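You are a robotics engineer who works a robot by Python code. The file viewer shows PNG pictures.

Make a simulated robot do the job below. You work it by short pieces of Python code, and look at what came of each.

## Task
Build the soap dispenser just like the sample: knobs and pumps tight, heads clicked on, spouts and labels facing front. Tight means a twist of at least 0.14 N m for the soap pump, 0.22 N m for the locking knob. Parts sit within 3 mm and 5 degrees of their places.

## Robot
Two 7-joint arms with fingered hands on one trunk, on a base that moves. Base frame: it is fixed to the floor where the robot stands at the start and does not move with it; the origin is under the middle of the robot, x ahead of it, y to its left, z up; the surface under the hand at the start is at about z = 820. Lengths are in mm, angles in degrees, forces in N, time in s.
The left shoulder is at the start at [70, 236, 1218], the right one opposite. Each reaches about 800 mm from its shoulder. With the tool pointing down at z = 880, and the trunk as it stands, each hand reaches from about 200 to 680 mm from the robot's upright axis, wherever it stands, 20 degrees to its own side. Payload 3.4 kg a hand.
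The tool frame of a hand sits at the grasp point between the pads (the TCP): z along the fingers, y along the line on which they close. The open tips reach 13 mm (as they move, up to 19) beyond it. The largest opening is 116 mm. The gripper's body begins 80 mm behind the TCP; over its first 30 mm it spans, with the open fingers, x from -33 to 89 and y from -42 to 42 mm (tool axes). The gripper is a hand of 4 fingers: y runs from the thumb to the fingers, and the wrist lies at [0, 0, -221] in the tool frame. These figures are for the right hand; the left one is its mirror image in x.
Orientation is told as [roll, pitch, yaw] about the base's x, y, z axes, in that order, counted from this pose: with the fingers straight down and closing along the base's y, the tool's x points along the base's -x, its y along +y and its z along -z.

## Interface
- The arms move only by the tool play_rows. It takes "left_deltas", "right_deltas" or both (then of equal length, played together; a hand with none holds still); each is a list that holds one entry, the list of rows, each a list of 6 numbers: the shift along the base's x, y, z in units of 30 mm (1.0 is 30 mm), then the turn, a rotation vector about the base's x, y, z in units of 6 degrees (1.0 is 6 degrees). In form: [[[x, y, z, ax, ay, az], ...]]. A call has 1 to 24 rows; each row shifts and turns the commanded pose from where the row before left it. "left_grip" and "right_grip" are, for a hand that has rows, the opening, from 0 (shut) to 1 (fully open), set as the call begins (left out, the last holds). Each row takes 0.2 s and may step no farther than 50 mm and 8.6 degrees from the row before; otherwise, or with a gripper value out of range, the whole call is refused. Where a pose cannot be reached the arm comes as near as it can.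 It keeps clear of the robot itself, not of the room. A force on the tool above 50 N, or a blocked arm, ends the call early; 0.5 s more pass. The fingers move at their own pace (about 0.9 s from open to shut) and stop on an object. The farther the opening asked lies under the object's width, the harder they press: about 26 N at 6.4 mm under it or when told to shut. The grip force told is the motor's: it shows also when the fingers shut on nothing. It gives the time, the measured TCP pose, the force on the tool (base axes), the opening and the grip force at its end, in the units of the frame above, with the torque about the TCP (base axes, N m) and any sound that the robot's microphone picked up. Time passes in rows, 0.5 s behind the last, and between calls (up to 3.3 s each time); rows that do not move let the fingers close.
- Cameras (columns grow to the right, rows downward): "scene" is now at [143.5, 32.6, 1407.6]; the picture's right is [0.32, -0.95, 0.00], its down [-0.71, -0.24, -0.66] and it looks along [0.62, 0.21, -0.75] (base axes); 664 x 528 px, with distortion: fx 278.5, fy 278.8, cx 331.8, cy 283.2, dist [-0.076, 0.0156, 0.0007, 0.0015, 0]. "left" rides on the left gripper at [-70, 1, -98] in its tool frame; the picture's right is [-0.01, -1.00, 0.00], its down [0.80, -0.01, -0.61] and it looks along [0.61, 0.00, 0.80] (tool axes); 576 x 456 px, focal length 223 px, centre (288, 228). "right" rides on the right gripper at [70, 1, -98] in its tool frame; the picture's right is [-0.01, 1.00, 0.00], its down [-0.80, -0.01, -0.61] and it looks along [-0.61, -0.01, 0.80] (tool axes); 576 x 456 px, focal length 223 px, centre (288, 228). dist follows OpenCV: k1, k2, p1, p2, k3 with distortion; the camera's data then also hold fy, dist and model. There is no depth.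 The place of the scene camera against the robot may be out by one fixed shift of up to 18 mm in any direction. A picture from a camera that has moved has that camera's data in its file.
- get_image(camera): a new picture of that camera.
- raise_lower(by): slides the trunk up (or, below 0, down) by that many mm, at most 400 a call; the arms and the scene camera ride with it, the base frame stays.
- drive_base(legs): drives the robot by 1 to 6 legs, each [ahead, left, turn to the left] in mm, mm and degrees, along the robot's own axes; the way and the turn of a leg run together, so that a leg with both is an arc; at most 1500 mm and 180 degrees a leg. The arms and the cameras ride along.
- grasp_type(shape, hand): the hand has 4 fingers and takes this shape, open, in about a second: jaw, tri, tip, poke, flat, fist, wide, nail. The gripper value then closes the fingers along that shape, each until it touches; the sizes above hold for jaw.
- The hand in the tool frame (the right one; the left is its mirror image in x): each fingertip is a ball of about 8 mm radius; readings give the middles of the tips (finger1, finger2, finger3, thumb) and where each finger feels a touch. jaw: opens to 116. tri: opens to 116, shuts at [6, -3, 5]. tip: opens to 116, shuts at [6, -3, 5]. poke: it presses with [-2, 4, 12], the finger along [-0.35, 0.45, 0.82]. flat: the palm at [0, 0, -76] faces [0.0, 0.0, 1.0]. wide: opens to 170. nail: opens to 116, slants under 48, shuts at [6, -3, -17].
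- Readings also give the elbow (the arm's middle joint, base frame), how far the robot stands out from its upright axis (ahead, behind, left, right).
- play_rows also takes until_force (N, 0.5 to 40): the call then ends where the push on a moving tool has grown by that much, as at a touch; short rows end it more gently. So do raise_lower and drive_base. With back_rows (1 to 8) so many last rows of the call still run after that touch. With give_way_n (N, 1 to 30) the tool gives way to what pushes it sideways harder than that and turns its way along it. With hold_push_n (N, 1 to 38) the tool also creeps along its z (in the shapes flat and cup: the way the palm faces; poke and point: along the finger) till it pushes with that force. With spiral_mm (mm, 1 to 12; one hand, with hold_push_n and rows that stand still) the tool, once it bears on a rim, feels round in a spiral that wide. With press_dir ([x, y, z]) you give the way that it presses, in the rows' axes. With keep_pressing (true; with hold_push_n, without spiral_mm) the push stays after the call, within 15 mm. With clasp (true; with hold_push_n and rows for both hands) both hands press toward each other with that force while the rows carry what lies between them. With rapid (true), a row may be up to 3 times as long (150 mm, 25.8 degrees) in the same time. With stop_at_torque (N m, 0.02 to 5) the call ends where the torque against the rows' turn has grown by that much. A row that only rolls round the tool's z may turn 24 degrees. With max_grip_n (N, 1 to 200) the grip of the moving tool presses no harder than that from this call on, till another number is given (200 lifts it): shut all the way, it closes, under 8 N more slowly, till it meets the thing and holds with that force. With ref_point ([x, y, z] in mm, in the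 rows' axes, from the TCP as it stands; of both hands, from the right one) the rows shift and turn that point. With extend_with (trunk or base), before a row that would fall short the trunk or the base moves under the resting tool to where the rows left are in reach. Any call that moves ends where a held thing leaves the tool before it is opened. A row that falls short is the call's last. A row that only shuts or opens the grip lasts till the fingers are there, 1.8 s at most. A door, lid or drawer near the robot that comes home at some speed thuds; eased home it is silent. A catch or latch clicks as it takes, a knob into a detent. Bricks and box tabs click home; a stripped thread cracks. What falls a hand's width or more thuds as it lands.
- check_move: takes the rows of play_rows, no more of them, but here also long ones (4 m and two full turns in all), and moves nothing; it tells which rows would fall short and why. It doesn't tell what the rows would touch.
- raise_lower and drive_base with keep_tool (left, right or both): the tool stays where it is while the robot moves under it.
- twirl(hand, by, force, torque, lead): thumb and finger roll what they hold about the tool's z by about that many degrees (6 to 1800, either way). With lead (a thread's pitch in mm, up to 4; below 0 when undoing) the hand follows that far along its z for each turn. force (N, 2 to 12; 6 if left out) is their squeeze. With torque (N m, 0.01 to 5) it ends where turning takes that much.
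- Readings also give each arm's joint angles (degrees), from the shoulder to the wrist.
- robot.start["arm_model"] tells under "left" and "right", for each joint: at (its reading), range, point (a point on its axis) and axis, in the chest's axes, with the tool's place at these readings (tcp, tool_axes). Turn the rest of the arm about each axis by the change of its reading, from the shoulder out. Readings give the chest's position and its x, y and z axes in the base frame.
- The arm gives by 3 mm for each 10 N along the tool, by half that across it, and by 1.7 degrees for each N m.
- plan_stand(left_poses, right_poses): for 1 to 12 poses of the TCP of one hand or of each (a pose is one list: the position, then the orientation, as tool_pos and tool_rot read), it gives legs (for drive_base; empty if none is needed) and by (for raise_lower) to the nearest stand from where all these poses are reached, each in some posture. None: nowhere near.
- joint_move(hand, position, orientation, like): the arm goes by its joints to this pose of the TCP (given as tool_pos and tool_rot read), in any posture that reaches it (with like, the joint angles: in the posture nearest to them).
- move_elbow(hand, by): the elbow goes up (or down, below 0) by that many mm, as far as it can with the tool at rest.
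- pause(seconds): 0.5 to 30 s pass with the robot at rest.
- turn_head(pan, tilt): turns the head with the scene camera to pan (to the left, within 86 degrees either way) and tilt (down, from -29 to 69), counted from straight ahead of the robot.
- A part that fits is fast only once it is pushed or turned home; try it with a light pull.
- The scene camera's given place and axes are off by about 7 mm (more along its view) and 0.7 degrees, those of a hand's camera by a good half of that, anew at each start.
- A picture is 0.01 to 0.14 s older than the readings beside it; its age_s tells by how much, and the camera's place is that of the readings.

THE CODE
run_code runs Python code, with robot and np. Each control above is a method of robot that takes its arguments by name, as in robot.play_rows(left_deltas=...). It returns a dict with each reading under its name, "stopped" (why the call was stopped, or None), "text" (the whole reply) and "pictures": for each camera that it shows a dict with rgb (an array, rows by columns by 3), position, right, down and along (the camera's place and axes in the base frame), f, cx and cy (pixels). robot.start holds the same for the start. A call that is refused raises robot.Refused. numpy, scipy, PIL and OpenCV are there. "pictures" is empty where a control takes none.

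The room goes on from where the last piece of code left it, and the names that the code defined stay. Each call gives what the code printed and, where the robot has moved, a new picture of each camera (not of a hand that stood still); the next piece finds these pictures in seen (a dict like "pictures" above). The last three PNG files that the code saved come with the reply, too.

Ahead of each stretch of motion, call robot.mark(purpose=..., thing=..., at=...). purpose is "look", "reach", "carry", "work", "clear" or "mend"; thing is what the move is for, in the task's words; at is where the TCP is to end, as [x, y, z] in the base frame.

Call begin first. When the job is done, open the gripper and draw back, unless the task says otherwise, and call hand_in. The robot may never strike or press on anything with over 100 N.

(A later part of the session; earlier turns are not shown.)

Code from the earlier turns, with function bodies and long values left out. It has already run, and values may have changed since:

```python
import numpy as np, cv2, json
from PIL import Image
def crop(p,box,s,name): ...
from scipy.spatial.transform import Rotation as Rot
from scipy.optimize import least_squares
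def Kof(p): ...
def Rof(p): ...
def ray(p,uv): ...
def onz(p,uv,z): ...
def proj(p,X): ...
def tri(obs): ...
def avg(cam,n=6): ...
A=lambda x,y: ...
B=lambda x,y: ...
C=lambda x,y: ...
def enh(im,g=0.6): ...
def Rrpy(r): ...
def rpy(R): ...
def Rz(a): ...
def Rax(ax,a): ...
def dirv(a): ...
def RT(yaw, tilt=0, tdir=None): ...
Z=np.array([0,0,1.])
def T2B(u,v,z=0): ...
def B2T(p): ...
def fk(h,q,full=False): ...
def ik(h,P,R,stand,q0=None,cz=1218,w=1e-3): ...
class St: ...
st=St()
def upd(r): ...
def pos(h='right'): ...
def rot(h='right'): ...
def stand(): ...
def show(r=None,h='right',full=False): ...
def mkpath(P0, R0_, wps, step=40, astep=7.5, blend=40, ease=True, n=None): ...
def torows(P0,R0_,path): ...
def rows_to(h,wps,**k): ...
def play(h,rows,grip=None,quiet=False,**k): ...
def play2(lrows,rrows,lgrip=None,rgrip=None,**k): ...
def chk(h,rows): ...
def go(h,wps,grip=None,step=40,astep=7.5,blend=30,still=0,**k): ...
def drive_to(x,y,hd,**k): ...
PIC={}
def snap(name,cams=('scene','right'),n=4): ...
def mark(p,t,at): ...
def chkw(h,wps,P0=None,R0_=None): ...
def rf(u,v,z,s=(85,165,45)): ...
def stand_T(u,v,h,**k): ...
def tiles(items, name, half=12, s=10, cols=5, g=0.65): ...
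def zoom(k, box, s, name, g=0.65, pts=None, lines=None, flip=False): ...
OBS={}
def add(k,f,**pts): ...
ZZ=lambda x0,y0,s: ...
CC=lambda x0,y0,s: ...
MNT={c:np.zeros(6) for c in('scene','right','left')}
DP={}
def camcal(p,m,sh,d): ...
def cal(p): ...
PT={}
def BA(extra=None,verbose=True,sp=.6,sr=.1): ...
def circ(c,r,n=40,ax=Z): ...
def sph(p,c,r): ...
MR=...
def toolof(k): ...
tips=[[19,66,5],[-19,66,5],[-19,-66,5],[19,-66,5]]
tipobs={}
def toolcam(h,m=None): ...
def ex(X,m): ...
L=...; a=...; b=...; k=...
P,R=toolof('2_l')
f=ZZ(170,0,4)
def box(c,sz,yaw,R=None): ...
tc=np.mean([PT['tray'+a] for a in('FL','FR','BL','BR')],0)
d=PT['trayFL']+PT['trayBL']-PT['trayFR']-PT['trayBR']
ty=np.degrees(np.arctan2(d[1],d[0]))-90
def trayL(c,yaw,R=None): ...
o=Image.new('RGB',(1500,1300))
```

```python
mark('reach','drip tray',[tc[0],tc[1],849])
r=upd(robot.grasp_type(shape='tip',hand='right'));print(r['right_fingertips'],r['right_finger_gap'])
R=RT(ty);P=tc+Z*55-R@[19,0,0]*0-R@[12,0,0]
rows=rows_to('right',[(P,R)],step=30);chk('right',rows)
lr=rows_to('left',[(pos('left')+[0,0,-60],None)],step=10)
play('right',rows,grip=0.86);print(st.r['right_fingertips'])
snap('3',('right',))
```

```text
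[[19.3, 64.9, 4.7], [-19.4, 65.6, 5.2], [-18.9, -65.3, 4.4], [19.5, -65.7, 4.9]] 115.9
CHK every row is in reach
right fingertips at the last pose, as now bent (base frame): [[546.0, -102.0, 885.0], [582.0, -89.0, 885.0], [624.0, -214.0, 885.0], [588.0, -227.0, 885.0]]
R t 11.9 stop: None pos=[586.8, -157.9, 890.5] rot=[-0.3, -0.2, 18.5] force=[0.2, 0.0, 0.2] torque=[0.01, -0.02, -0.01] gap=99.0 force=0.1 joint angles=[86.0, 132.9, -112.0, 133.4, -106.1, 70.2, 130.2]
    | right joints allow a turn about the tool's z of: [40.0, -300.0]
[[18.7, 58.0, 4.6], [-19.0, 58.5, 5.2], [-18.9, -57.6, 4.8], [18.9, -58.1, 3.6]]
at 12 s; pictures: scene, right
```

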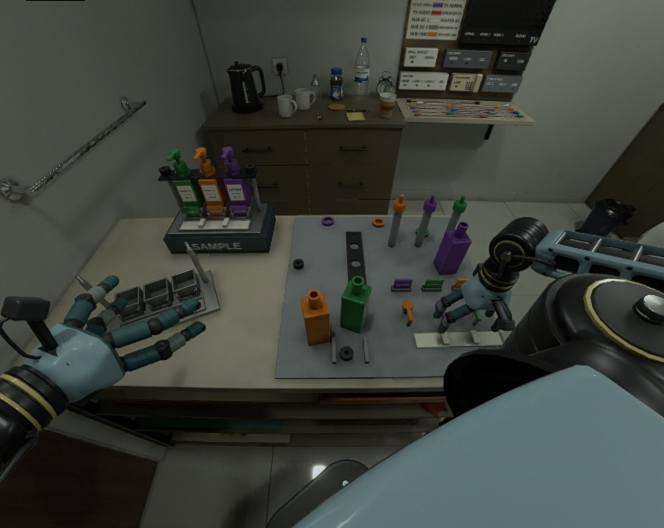

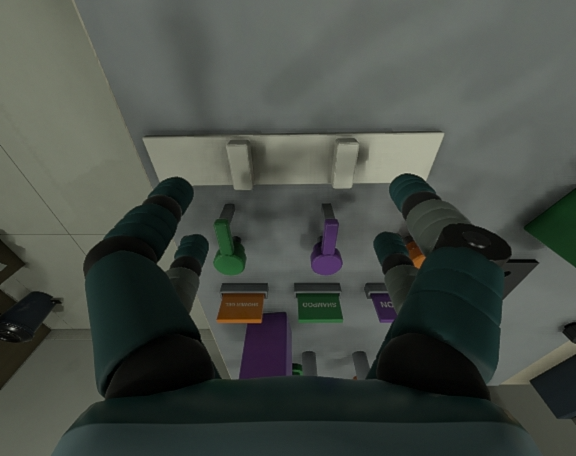

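```python
c=cal('0_l');f=CC(0,0,5)
O=onz(c,f(626,652),828);print(O)
e=onz(c,f(1035,0),828)-O;by=np.degrees(np.arctan2(e[1],e[0]))+90;print('yaw',by)
loc=lambda X:Rz(-by)@(X-O)
for n,uv,zs in [('BL',(110,257),[828]),('recFL',(640,567),[831]),('recBL',(494,455),[831]),('slotbotFL',(473,398),[828,831]),('slotbotFR',(544,245),[828,831]),('chLfront',(413,400),[845,850,855]),('chLback',(378,366),[845,850,855]),('chRfront',(478,256),[845,850,855]),('pkFL',(337,381),[860,865,870]),('pkFR',(420,182),[860,865,870]),('pkBL',(63,160),[860,865,870]),('pkbotFR',(511,205),[828]),('pk inner BR bottom',(249,46),[828]),('pk inner BL bottom',(207,178),[828])]:
    print(n,[loc(onz(c,f(*uv),z)) for z in zs])
zoom('0_l',(60,0,140,100),13,'a.png',g=.8)
zoom('3_r',(130,115,460,335),4.5,'b.png',lines=trayL(tc,ty))
```

```text
[307.8  602.87 828.  ]
yaw 42.259408389874594
BL [array([138.44,   2.95,   0.  ])]
recFL [array([  7.32, -30.09,   3.  ])]
recBL [array([ 49.38, -27.78,   3.  ])]
slotbotFL [array([ 60.25, -36.27,   0.  ]), array([ 58.94, -38.02,   3.  ])]
slotbotFR [array([ 60.83, -87.01,   0.  ]), array([ 59.52, -88.36,   3.  ])]
chLfront [array([ 63.76, -33.39,  17.  ]), array([ 61.44, -36.48,  22.  ]), array([ 59.12, -39.56,  27.  ])]
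chLback [array([ 72.95, -34.7 ,  17.  ]), array([ 70.51, -37.77,  22.  ]), array([ 68.06, -40.84,  27.  ])]
chRfront [array([ 63.93, -79.69,  17.  ]), array([ 61.61, -82.15,  22.  ]), array([ 59.29, -84.61,  27.  ])]
pkFL [array([ 71.67, -32.36,  32.  ]), array([ 69.14, -35.59,  37.  ]), array([ 66.61, -38.82,  42.  ])]
pkFR [array([ 71.76, -91.48,  32.  ]), array([ 69.23, -93.88,  37.  ]), array([ 66.7 , -96.28,  42.  ])]
pkBL [array([130.22, -32.54,  32.  ]), array([126.86, -35.77,  37.  ]), array([123.5 , -38.99,  42.  ])]
pkbotFR [array([ 70.12, -89.05,   0.  ])]
pk inner BR bottom [array([125.89, -72.39,   0.  ])]
pk inner BL bottom [array([125.6 , -35.55,   0.  ])]
at 12 s; pictures: a.png, b.png
```

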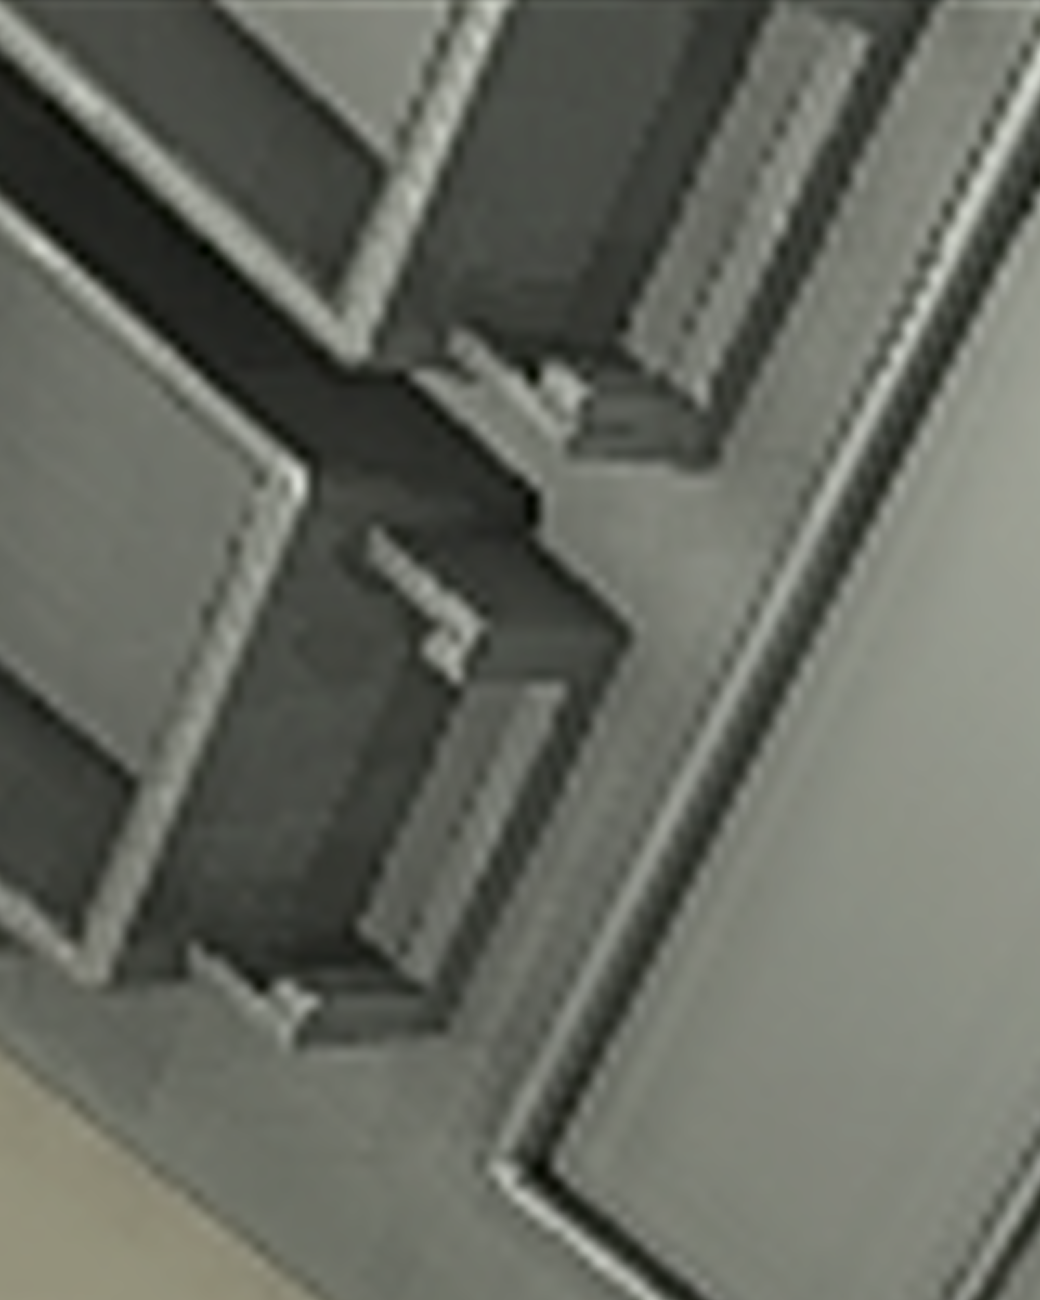

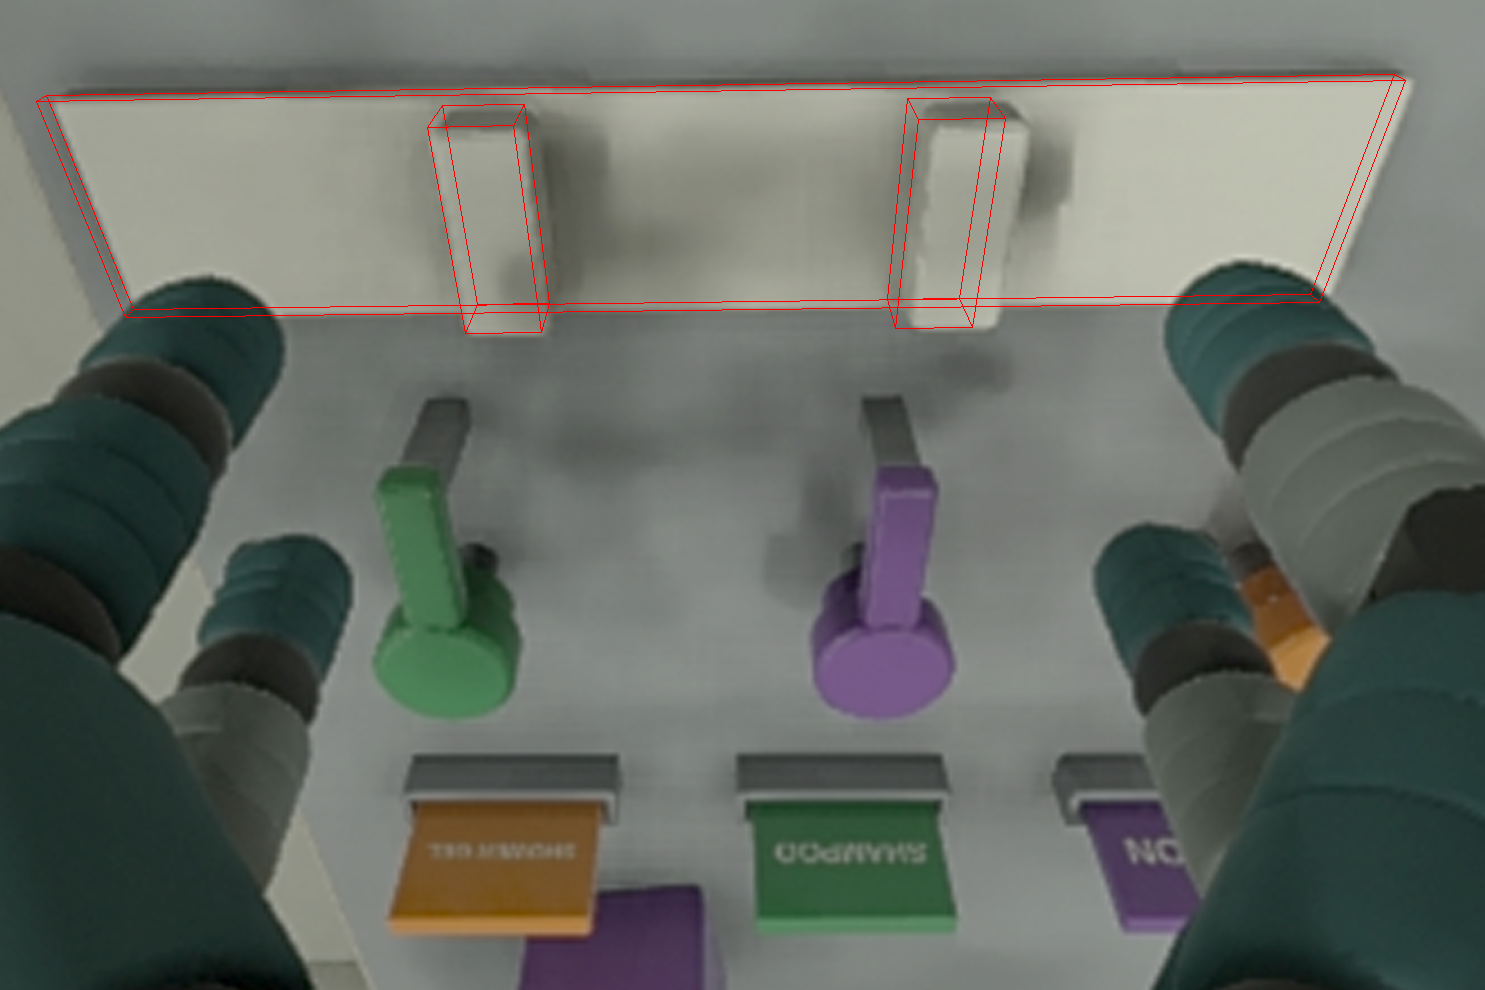

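```python
add('3_r',ZZ(130,115,4.5),trayFR=(52,101),trayFL=(1414,79),trayBL=(1324,303),headG=(447,673),headP=(882,673),plO=(490,925),plG=(856,922))
for n in('postL',):
    for k in('0_s','2_l'): OBS.pop((k,n),None)
BA(ex)
f=ZZ(130,115,4.5)
rb=onz(cal('3_r'),[f(*a) for a in[(438,127),(524,126),(545,335),(468,336),(930,123),(1027,121),(997,329),(912,330)]],843.5);print(B2T(rb))
tc=np.mean([PT['tray'+a] for a in('FL','FR','BL','BR')],0);d=PT['trayFL']+PT['trayBL']-PT['trayFR']-PT['trayBR'];ty=np.degrees(np.arctan2(d[1],d[0]))-90;print(B2T(tc),ty,np.linalg.norm(d)/2, B2T(rb.mean(0)))
print(toolof('3_r')[0],pos())
```

```text
{'scene': array([-3.87,  6.38, -3.52, -0.31,  0.31,  0.25]), 'right': array([-1.72, -3.08, -0.52, -0.37,  0.02,  0.29]), 'left': array([-0.73,  2.69,  1.25, -0.13, -0.29,  0.14]), 'shift': array([ -0.41,   0.3 , -15.26])}
sd [1.92 4.32 4.98 0.16 0.14 0.12 0.44 0.6  0.33 0.14 0.14 0.12 0.38 0.6  0.32 0.13 0.12 0.11 1.61 1.46 6.43]
0_l rms 0.06 [-0.01 -0.19 -0.03 -0.05  0.   -0.01] []
0_r rms 0.38 [ 0.32 -0.11  0.08 -0.03 -0.06 -0.  ] [('knob2', [0.4, 0.9]), ('trayFL', [-0.6, -1.0])]
0_s rms 0.24 [-0.07 -0.06 -0.15 -0.02 -0.    0.  ] []
1_l rms 0.3 [-0.29  0.59 -0.05  0.04  0.06  0.09] []
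2_l rms 0.2 [ 0.04 -0.04  0.17  0.04 -0.04 -0.04] []
2_r rms 0.31 [-0.06  0.31 -0.28  0.04  0.08  0.  ] []
2_s rms 0.21 [-0.02  0.09  0.12  0.01  0.01 -0.02] []
3_r rms 0.26 [ 0.1  -0.58  0.14 -0.01 -0.05 -0.03] []
[[ 482.59 -367.65  843.5 ]
 [ 482.44 -355.66  843.5 ]
 [ 514.97 -356.02  843.5 ]
 [ 515.16 -368.3   843.5 ]
 [ 481.96 -299.24  843.5 ]
 [ 481.67 -285.84  843.5 ]
 [ 513.78 -284.34  843.5 ]
 [ 513.98 -297.77  843.5 ]]
[ 497.76 -327.1   834.02] 18.55472531193844 198.1727480717967 [ 498.32 -326.85  843.5 ]
[ 587.04 -157.16  890.61] [ 586.8 -157.9  890.5]
at 12 s; pictures: none, as the robot has not moved
```

```python
def tcp(h='right',k=None):
    # best estimate of the TCP: mean of the reading and of what the camera's place implies
    p=robot.get_image(camera=h)['pictures'][h];p['cam']=h;P,R=toolof(p)
    Rm=Rot.from_matrix(np.array([R,rot(h)])).mean().as_matrix()
    return (P+pos(h))/2,Rm
def go(h,wps,grip=None,step=40,astep=7.5,blend=30,still=0,check=True,**k):
    P,R=tcp(h);rows=torows(P,R,mkpath(P,R,wps,step=step,astep=astep,blend=blend))
    if check:
        t=robot.check_move(**{h+'_deltas':[merge(rows)]})['text']
        if 'every row' not in t: raise Exception(t[:500])
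    return play(h,rows+[[0]*6]*still,grip,**k)
def merge(rows):
    if len(rows)<=24: return rows
    g=int(np.ceil(len(rows)/24));o=[]
    for i in range(0,len(rows),g):
        s=np.array(rows[i:i+g]);R=Rot.identity()
        for x in s: R=Rot.from_rotvec(np.radians(x[3:]*6))*R
        o.append(np.r_[s[:,:3].sum(0),np.degrees(R.as_rotvec())/6].tolist())
    return o
def rel(h,d,n=1,rv=(0,0,0),still=0,grip=None,**k):
    return play(h,[np.r_[np.array(d,float)/30/n,np.array(rv,float)/6/n].tolist()]*n+[[0]*6]*still,grip,**k)
def gripto(h,mm,**k): return play(h,[[0]*6],max(0,mm/116.),**k)
cen=(rb.mean(0)+tc)/2
go('right',[([cen[0],cen[1],866],RT(ty)),([cen[0],cen[1],852],RT(ty))],step=14,blend=10)
r=rel('right',[0,0,-9],6,until_force=2);print(r['right_fingertips'],tcp()[0])
```

```text
R t 13.1 stop: None pos=[572.2, -161.4, 851.6] rot=[0.2, 0.2, 18.5] force=[0.7, -0.1, -0.1] torque=[0.0, 0.02, 0.0] gap=98.8 force=0.0 joint angles=[84.8, 130.8, -120.0, 131.8, -111.2, 63.0, 132.6]
    | right joints allow a turn about the tool's z of: [50.0, -310.0]
R t 14.9 stop: stopped in row 6 (right hand): the force on the tool changed by as much as was asked; the commanded pose now lies on the row's line, as far along as the tool got pos=[573.2, -160.5, 846.5] rot=[0.3, 0.3, 18.3] force=[-0.1, -0.6, 0.0] torque=[-0.04, 0.0, -0.02] gap=98.7 force=0.0 joint angles=[84.7, 129.8, -121.1, 131.0, -111.9, 61.9, 133.2]
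    | right_touch: [-, -, [-18.3, -58.3, 12.1], -]
    | right joints allow a turn about the tool's z of: [50.0, -310.0]
    | stopped in row 6 (right hand): the force on the tool changed by as much as was asked; the commanded pose now lies on the row's line, as far along as the tool got
[[18.7, 58.0, 4.6], [-19.0, 58.5, 5.2], [-18.9, -57.6, 4.8], [18.9, -58.1, 3.6]] [ 572.87 -160.44  846.29]
at 15 s; pictures: scene, right
```

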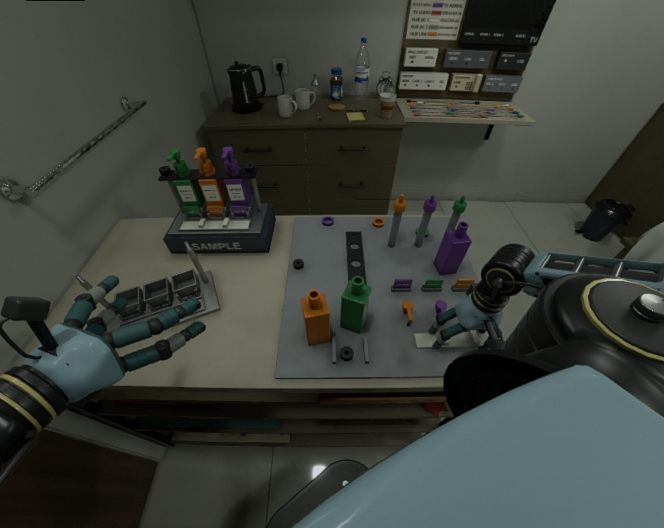

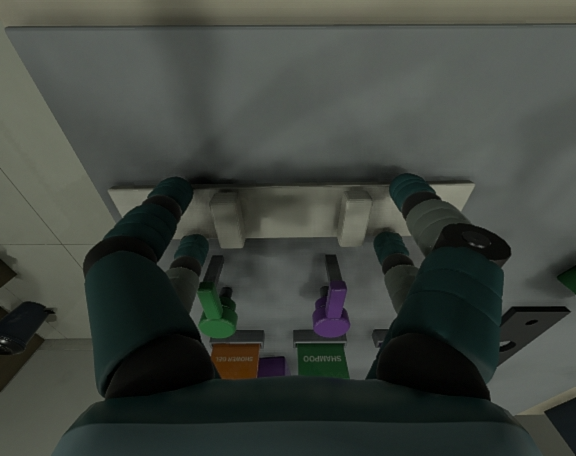

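```python
r=rel('right',[0,0,0.8],1,still=3,grip=70/116,max_grip_n=12);print(r['right_fingertips'])
snap('4',('right',))
zoom('4_r',(90,150,490,290),3.8,'a.png')
```

```text
R t 16.4 stop: None pos=[572.7, -160.0, 846.6] rot=[0.3, 0.4, 18.4] force=[-0.2, 0.7, 2.5] torque=[-0.02, 0.07, -0.03] gap=66.6 force=3.3 joint angles=[84.8, 129.7, -120.9, 131.0, -111.6, 62.0, 133.1]
    | left_mean force: [-0.09, -0.01, -0.15]
    | right_mean force: [-0.29, 0.16, 1.72]
    | right_touch: [[14.5, 42.2, 7.5], [-17.6, 41.8, 6.3], [-19.3, -43.5, 4.4], [13.9, -37.9, 4.5]]
    | right joints allow a turn about the tool's z of: [50.0, -310.0]
[[19.4, 43.2, 5.3], [-19.5, 46.3, 4.1], [-19.0, -49.3, 4.4], [18.4, -36.1, 3.8]]
at 16 s; pictures: scene, right, a.png
```

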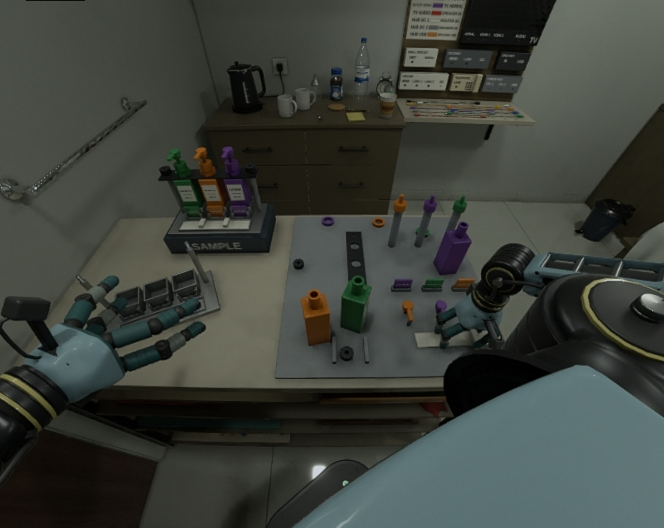

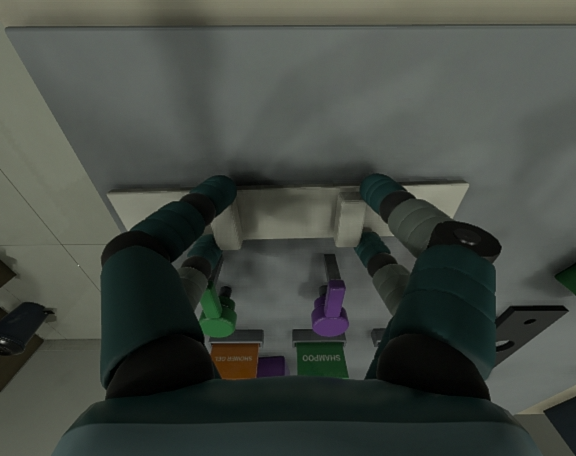

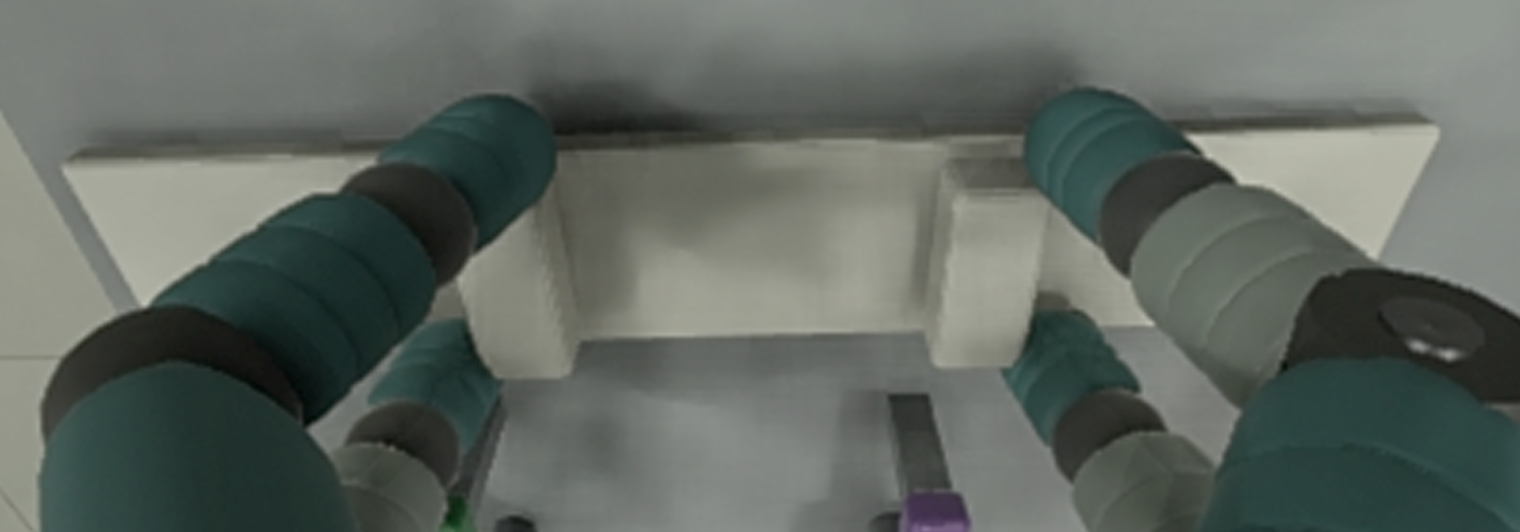

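```python
mark('carry','drip tray',[420,510,850])
r=rel('right',[0,0,14],3);print(r['right_fingertips'])
snap('5',('right',))
zoom('5_r',(90,150,490,290),3.8,'a.png')
```

```text
R t 17.6 stop: None pos=[571.3, -162.0, 858.9] rot=[0.1, 0.2, 18.3] force=[-0.3, 0.3, -1.0] torque=[0.01, -0.05, -0.01] gap=68.4 force=2.1 joint angles=[84.0, 131.4, -118.1, 132.5, -110.0, 63.8, 132.1]
    | right_touch: [[13.8, 38.7, 5.6], [-18.9, 39.6, 5.9], [-18.3, -44.6, 4.2], [11.7, -38.3, 2.9]]
    | right joints allow a turn about the tool's z of: [50.0, -310.0]
[[19.1, 41.7, 5.4], [-18.9, 44.8, 5.2], [-19.2, -50.1, 3.5], [18.6, -38.3, 3.8]]
at 18 s; pictures: scene, right, a.png
```

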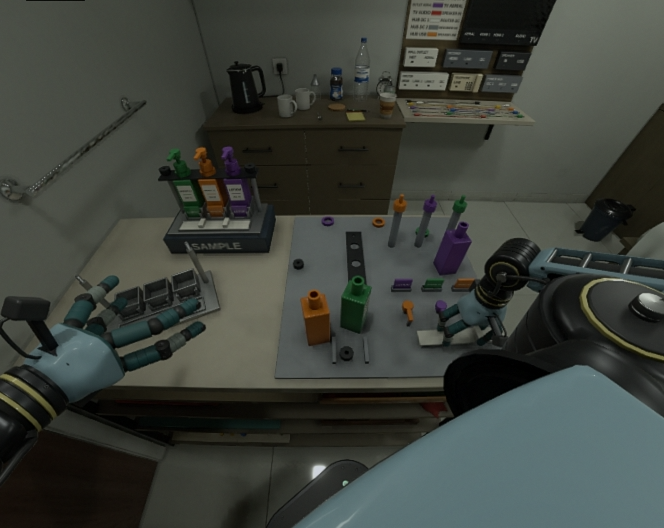

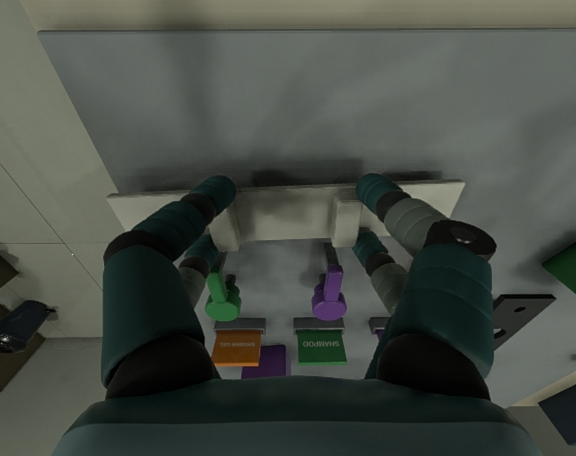

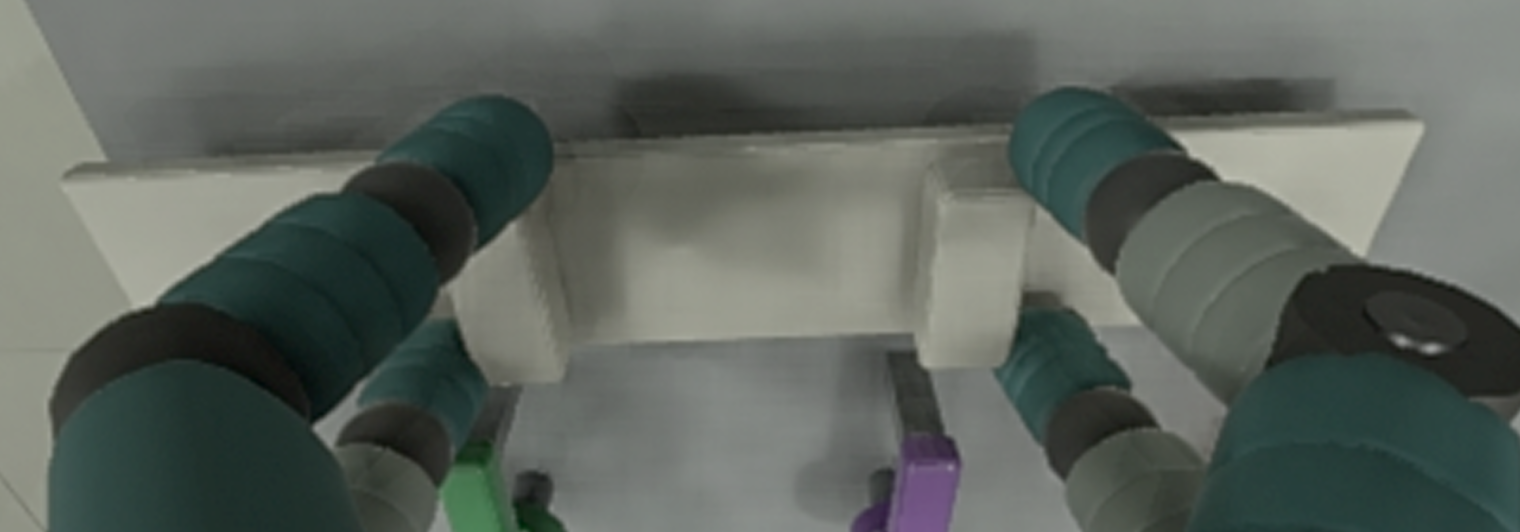

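```python
P,R=tcp();s=B2T(stand()[:2]);print(s)
rr=torows(P,R,mkpath(P,R,[(P+Z*110,None),(T2B(510,-220,1035),RT(22)),(T2B(545,90,1035),RT(42))],step=30,blend=60))
lr=rows_to('left',[(pos('left')+[0,0,-105],None)],n=len(rr))
a=chk('right',rr);b=chk('left',lr)
if all('every row' in x['text'] for x in (a,b)):
    play2(lr,rr)
    print(B2T(st.r['left_elbow']),st.r['right_fingertips'])
    r=upd(robot.move_elbow(hand='left',by=-150));show(r,'left');print(B2T(st.r['left_elbow']))
```

```text
[ 71.75 -73.49]
CHK every row is in reach
right fingertips at the last pose, as now bent (base frame): [[450.0, 270.0, 1031.0], [476.0, 298.0, 1031.0], [541.0, 227.0, 1032.0], [504.0, 211.0, 1031.0]]
CHK every row is in reach
left fingertips at the last pose, as now bent (base frame): [[333.0, 378.0, 1015.0], [321.0, 378.0, 979.0], [323.0, 246.0, 978.0], [335.0, 246.0, 1014.0]]
L t 22.0 stop: stopped in row 19 (right hand): the held thing left the tool; the commanded pose is now the measured one pos=[322.6, 311.7, 1003.3] rot=[0.7, -72.1, 0.2] force=[0.6, 0.7, 0.1] torque=[-0.04, 0.06, 0.01] gap=115.9 force=0.1 joint angles=[21.1, 54.5, -51.7, 133.0, -149.9, 24.9, -70.3]
    | right_touch: [-, [-19.2, 43.5, 4.7], [-19.3, -42.6, 4.7], -]
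    | left joints allow a turn about the tool's z of: [120.0, -230.0]
    | right joints allow a turn about the tool's z of: [0.0, -330.0]
    | stopped in row 19 (right hand): the held thing left the tool; the commanded pose is now the measured one
R t 22.0 stop: stopped in row 19 (right hand): the held thing left the tool; the commanded pose is now the measured one pos=[496.4, 223.0, 1038.0] rot=[-0.1, 0.4, 40.2] force=[0.4, -0.6, -0.4] torque=[0.03, 0.04, 0.0] gap=57.2 force=11.4 joint angles=[88.2, 48.8, -81.0, 107.7, -88.5, 97.9, 164.6]
    | right_touch: [-, [-19.2, 43.5, 4.7], [-19.3, -42.6, 4.7], -]
    | left joints allow a turn about the tool's z of: [120.0, -230.0]
    | right joints allow a turn about the tool's z of: [0.0, -330.0]
    | stopped in row 19 (right hand): the held thing left the tool; the commanded pose is now the measured one
[ -82.25  369.18 1062.9 ] [[18.9, 25.6, 3.6], [-18.9, 48.1, 5.5], [-19.5, -46.7, 5.6], [18.8, -30.8, 3.6]]
L t 23.6 stop: None pos=[324.9, 314.5, 1004.3] rot=[0.3, -71.9, 0.4] force=[0.1, -0.1, 1.4] torque=[-0.01, -0.02, -0.01] gap=115.9 force=0.1 joint angles=[-9.3, 16.8, -17.4, 132.9, -131.8, 53.1, -121.1]
    | left hand out of reach, approached as far as the arm can: row 1
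    | right_touch: [-, [-18.8, 42.1, 4.9], [-18.7, -43.4, 4.0], -]
[-76.13 200.22 957.3 ]
at 24 s; pictures: scene, right, left
```

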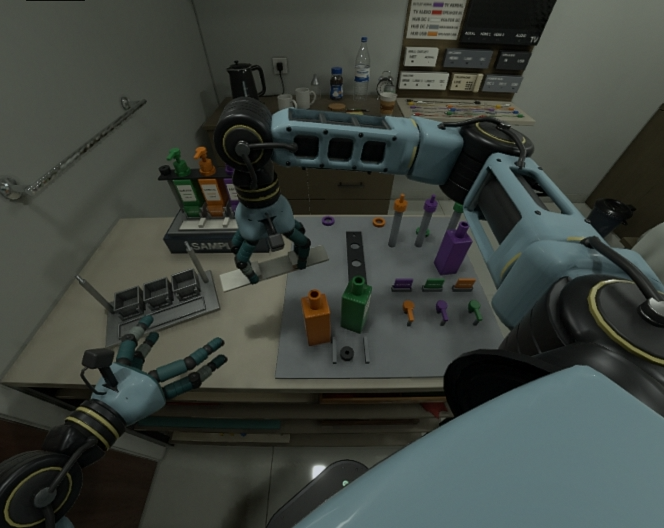

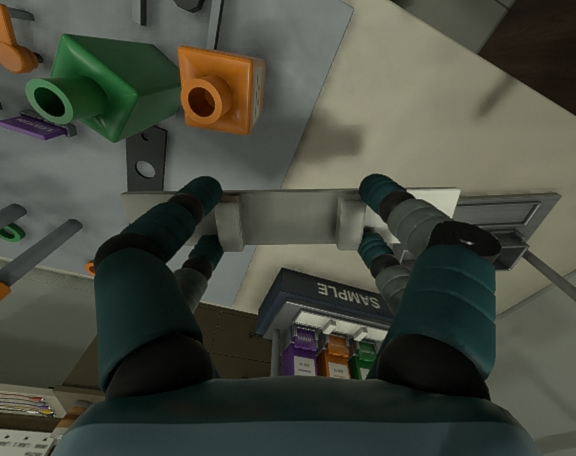

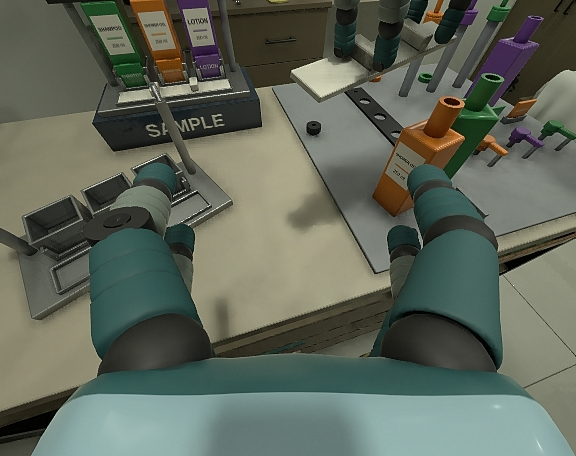

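```python
print(st.r['right_fingertips'],st.r['right_finger_gap'],st.r['right_grasp_force'],pos(),rpy(rot()))
snap('6',('scene','right','left'))
zoom('6_r',(90,150,490,290),3.8,'a.png')
zoom('6_l',(270,0,480,120),7,'b.png')
zoom('6_s',(205,220,345,300),10,'c.png')
```

```text
[[18.6, 43.2, 4.7], [-19.2, 46.6, 4.0], [-18.8, -48.0, 4.0], [18.1, -43.6, 4.9]] 71.7 0.0 [ 496.8  224.2 1036.4] [-0.3  0.7 40.1]
at 24 s; pictures: a.png, b.png, c.png
```

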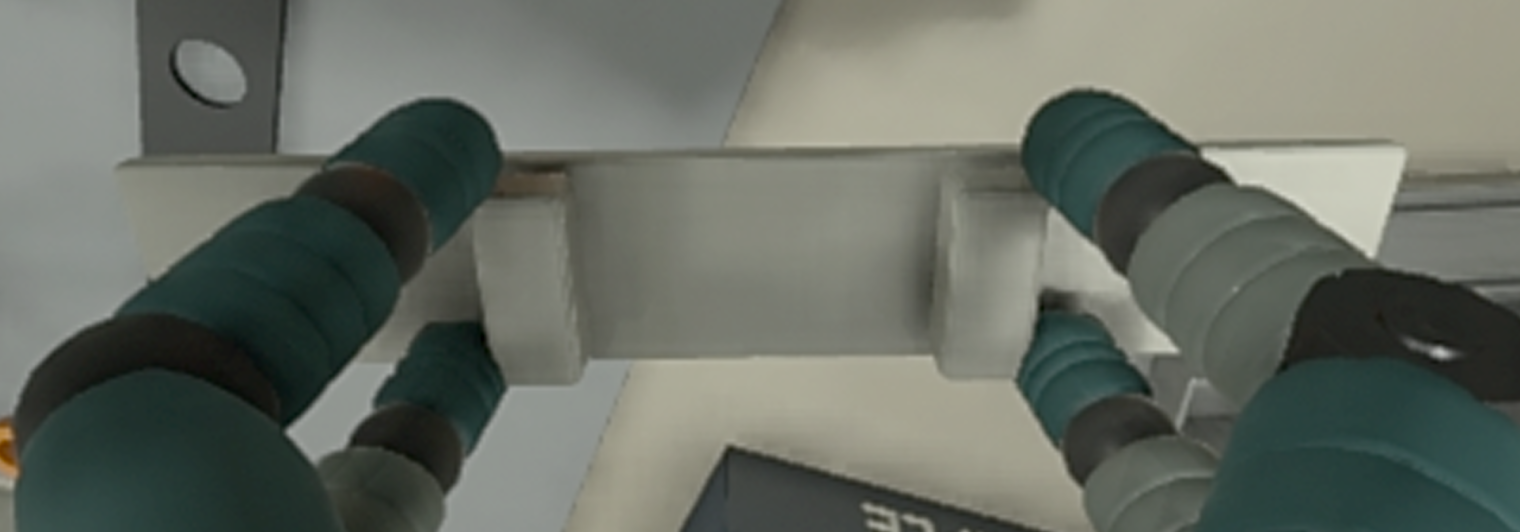

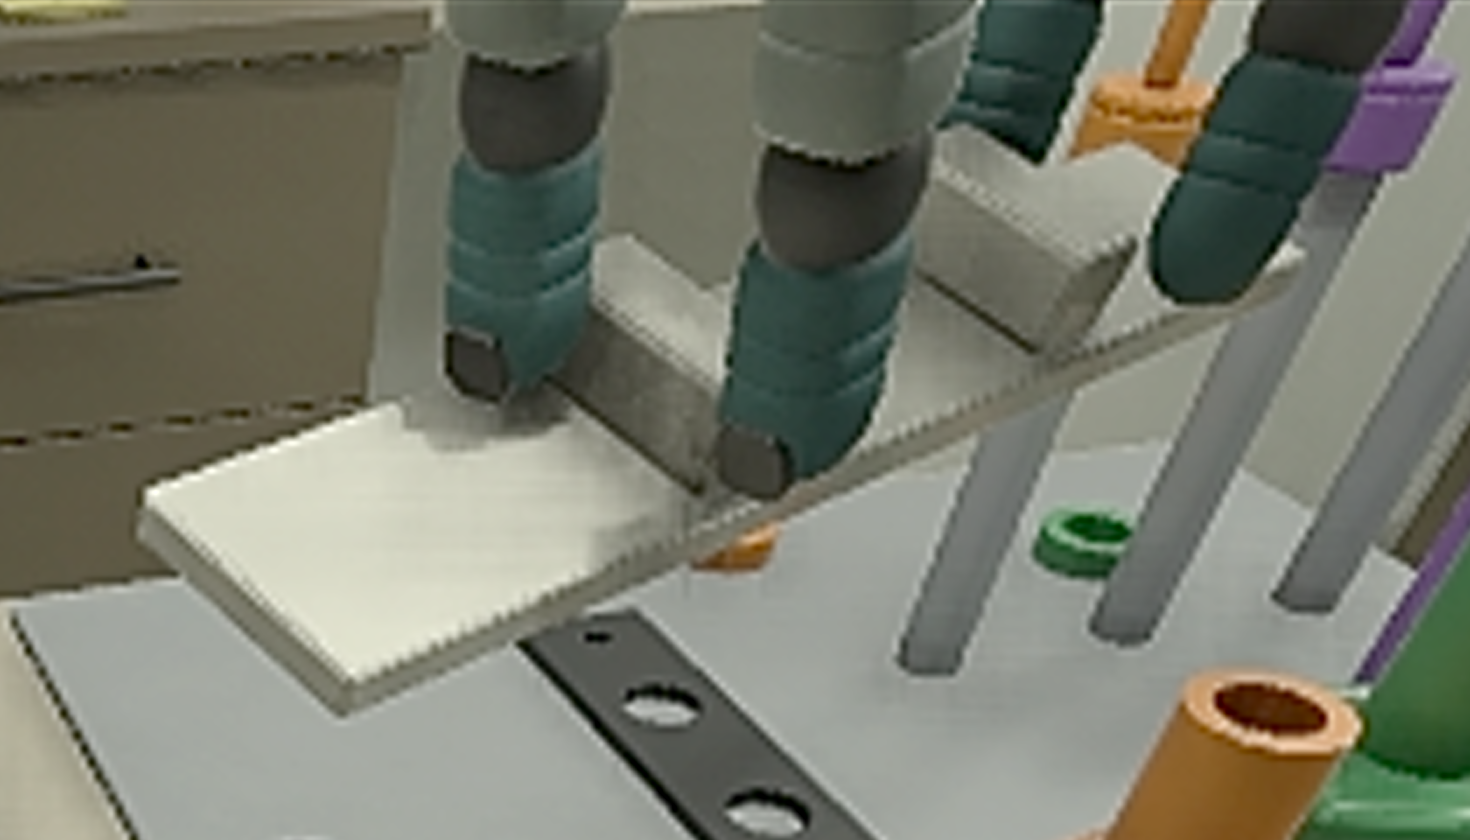

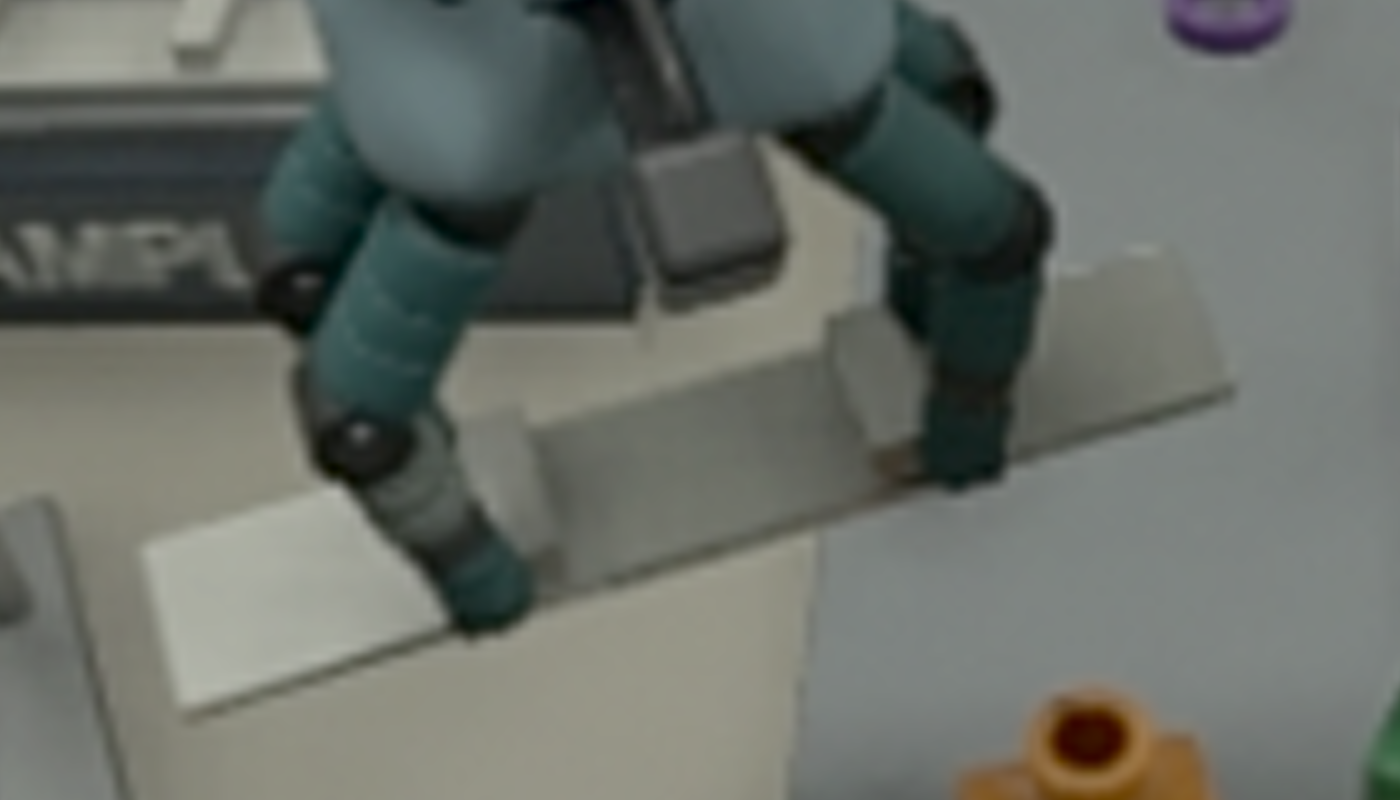

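```python
def fitpose(obs,P0,R0_,prior=None,wr=None):
    # obs: list of (pickey, local point, pixel)
    def un(x): return P0+x[:3],R0_@Rot.from_rotvec(np.radians(x[3:6])).as_matrix()
    cs={k:cal(k) for k,_,_ in obs}
    def f(x):
        P,R=un(x);r=np.concatenate([proj(cs[k],P+R@np.array(X,float))-uv for k,X,uv in obs])
        return np.r_[r,x*(prior if prior is not None else 1e-4)]
    s=least_squares(f,np.zeros(6));print('res',s.fun[:-6].round(1));return un(s.x)
TL={'FL':(-17.5,99,0),'FR':(-17.5,-99,0),'BL':(17.5,99,0),'BR':(17.5,-99,0)}
a=ZZ(90,150,3.8);b=ZZ(270,0,7);c=ZZ(205,220,10)
P,R=toolof('6_r')
tp,tR=fitpose([('6_r',TL['FR'],a(116,168)),('6_r',TL['FL'],a(1407,148)),('6_l',TL['BL'],b(143,492)),('6_l',TL['FL'],b(350,684)),('6_l',TL['FR'],b(1302,256)),('6_s',TL['BL'],c(141,545)),('6_s',TL['FL'],c(184,711)),('6_s',TL['FR'],c(1233,385)),('6_s',TL['BR'],c(1168,243))],P-Z*13,Rz(40))
print('tray in tool',R.T@(tp-P),Rot.from_matrix(tR).as_euler('xyz',degrees=True))
r=stand_T(75,205,40);show(r);print(r['right_fingertips'],B2T(r['left_elbow']))
snap('7',('scene','right','left'))
```

```text
res [ 0.5  0.3 -1.2 -0.2  0.2 -0.   0.5 -0.8  1.1  0.2 -1.5  0.6 -1.7  0.5 -0.7  0.4 -1.   0.4]
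tray in tool [-7.52 -0.22 16.57] [ -0.41 -11.74  40.52]
drive None [  9.9 216.7  57.6] T [ 75.32 203.43]
R t 26.5 stop: None pos=[406.4, 497.8, 1038.0] rot=[-0.3, 0.7, 42.0] force=[-0.1, 0.3, -1.1] torque=[-0.01, 0.01, -0.01] gap=72.0 force=0.0 joint angles=[88.2, 48.8, -81.0, 107.4, -88.5, 97.9, 164.3]
    | right_touch: [-, [-18.6, 41.7, 5.0], [-19.3, -42.1, 4.9], -]
[[18.6, 43.2, 4.7], [-19.2, 46.6, 4.0], [-19.5, -46.5, 4.9], [18.1, -43.6, 4.9]] [-81.73 471.47 958.4 ]
at 27 s; pictures: scene, right, left
```

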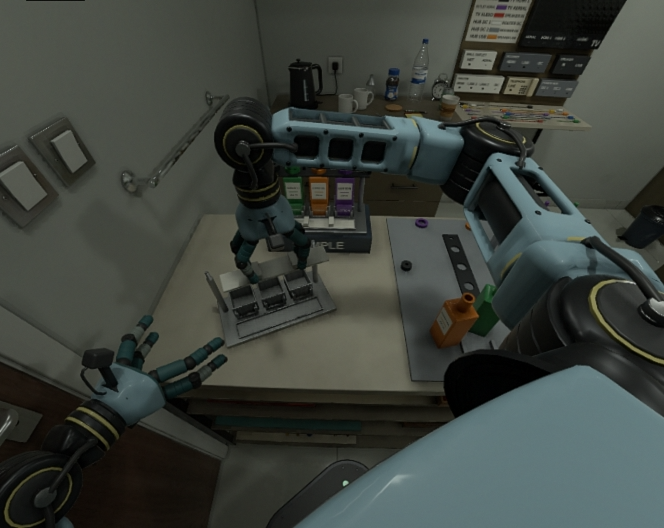

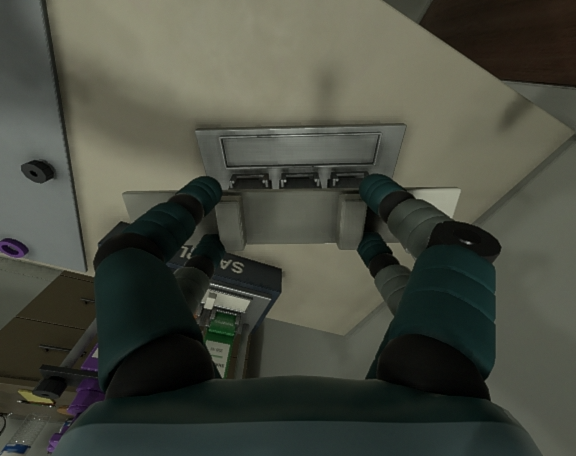

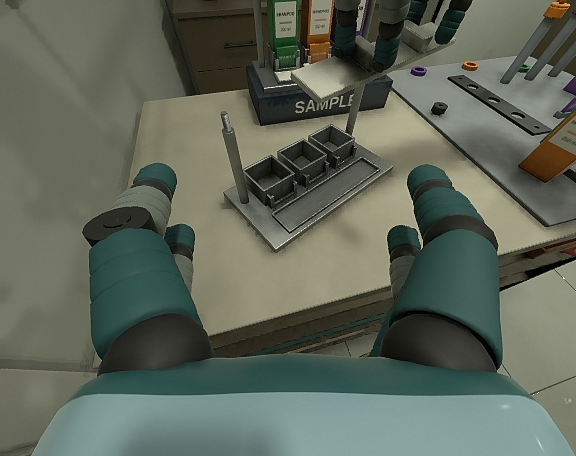

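```python
zoom('7_r',(185,112,415,200),7,'a.png',g=.8)
zoom('7_l',(210,100,400,260),8,'b.png',g=.8)
zoom('7_s',(195,250,345,355),10,'c.png')
```

```text
at 27 s; pictures: a.png, b.png, c.png
```

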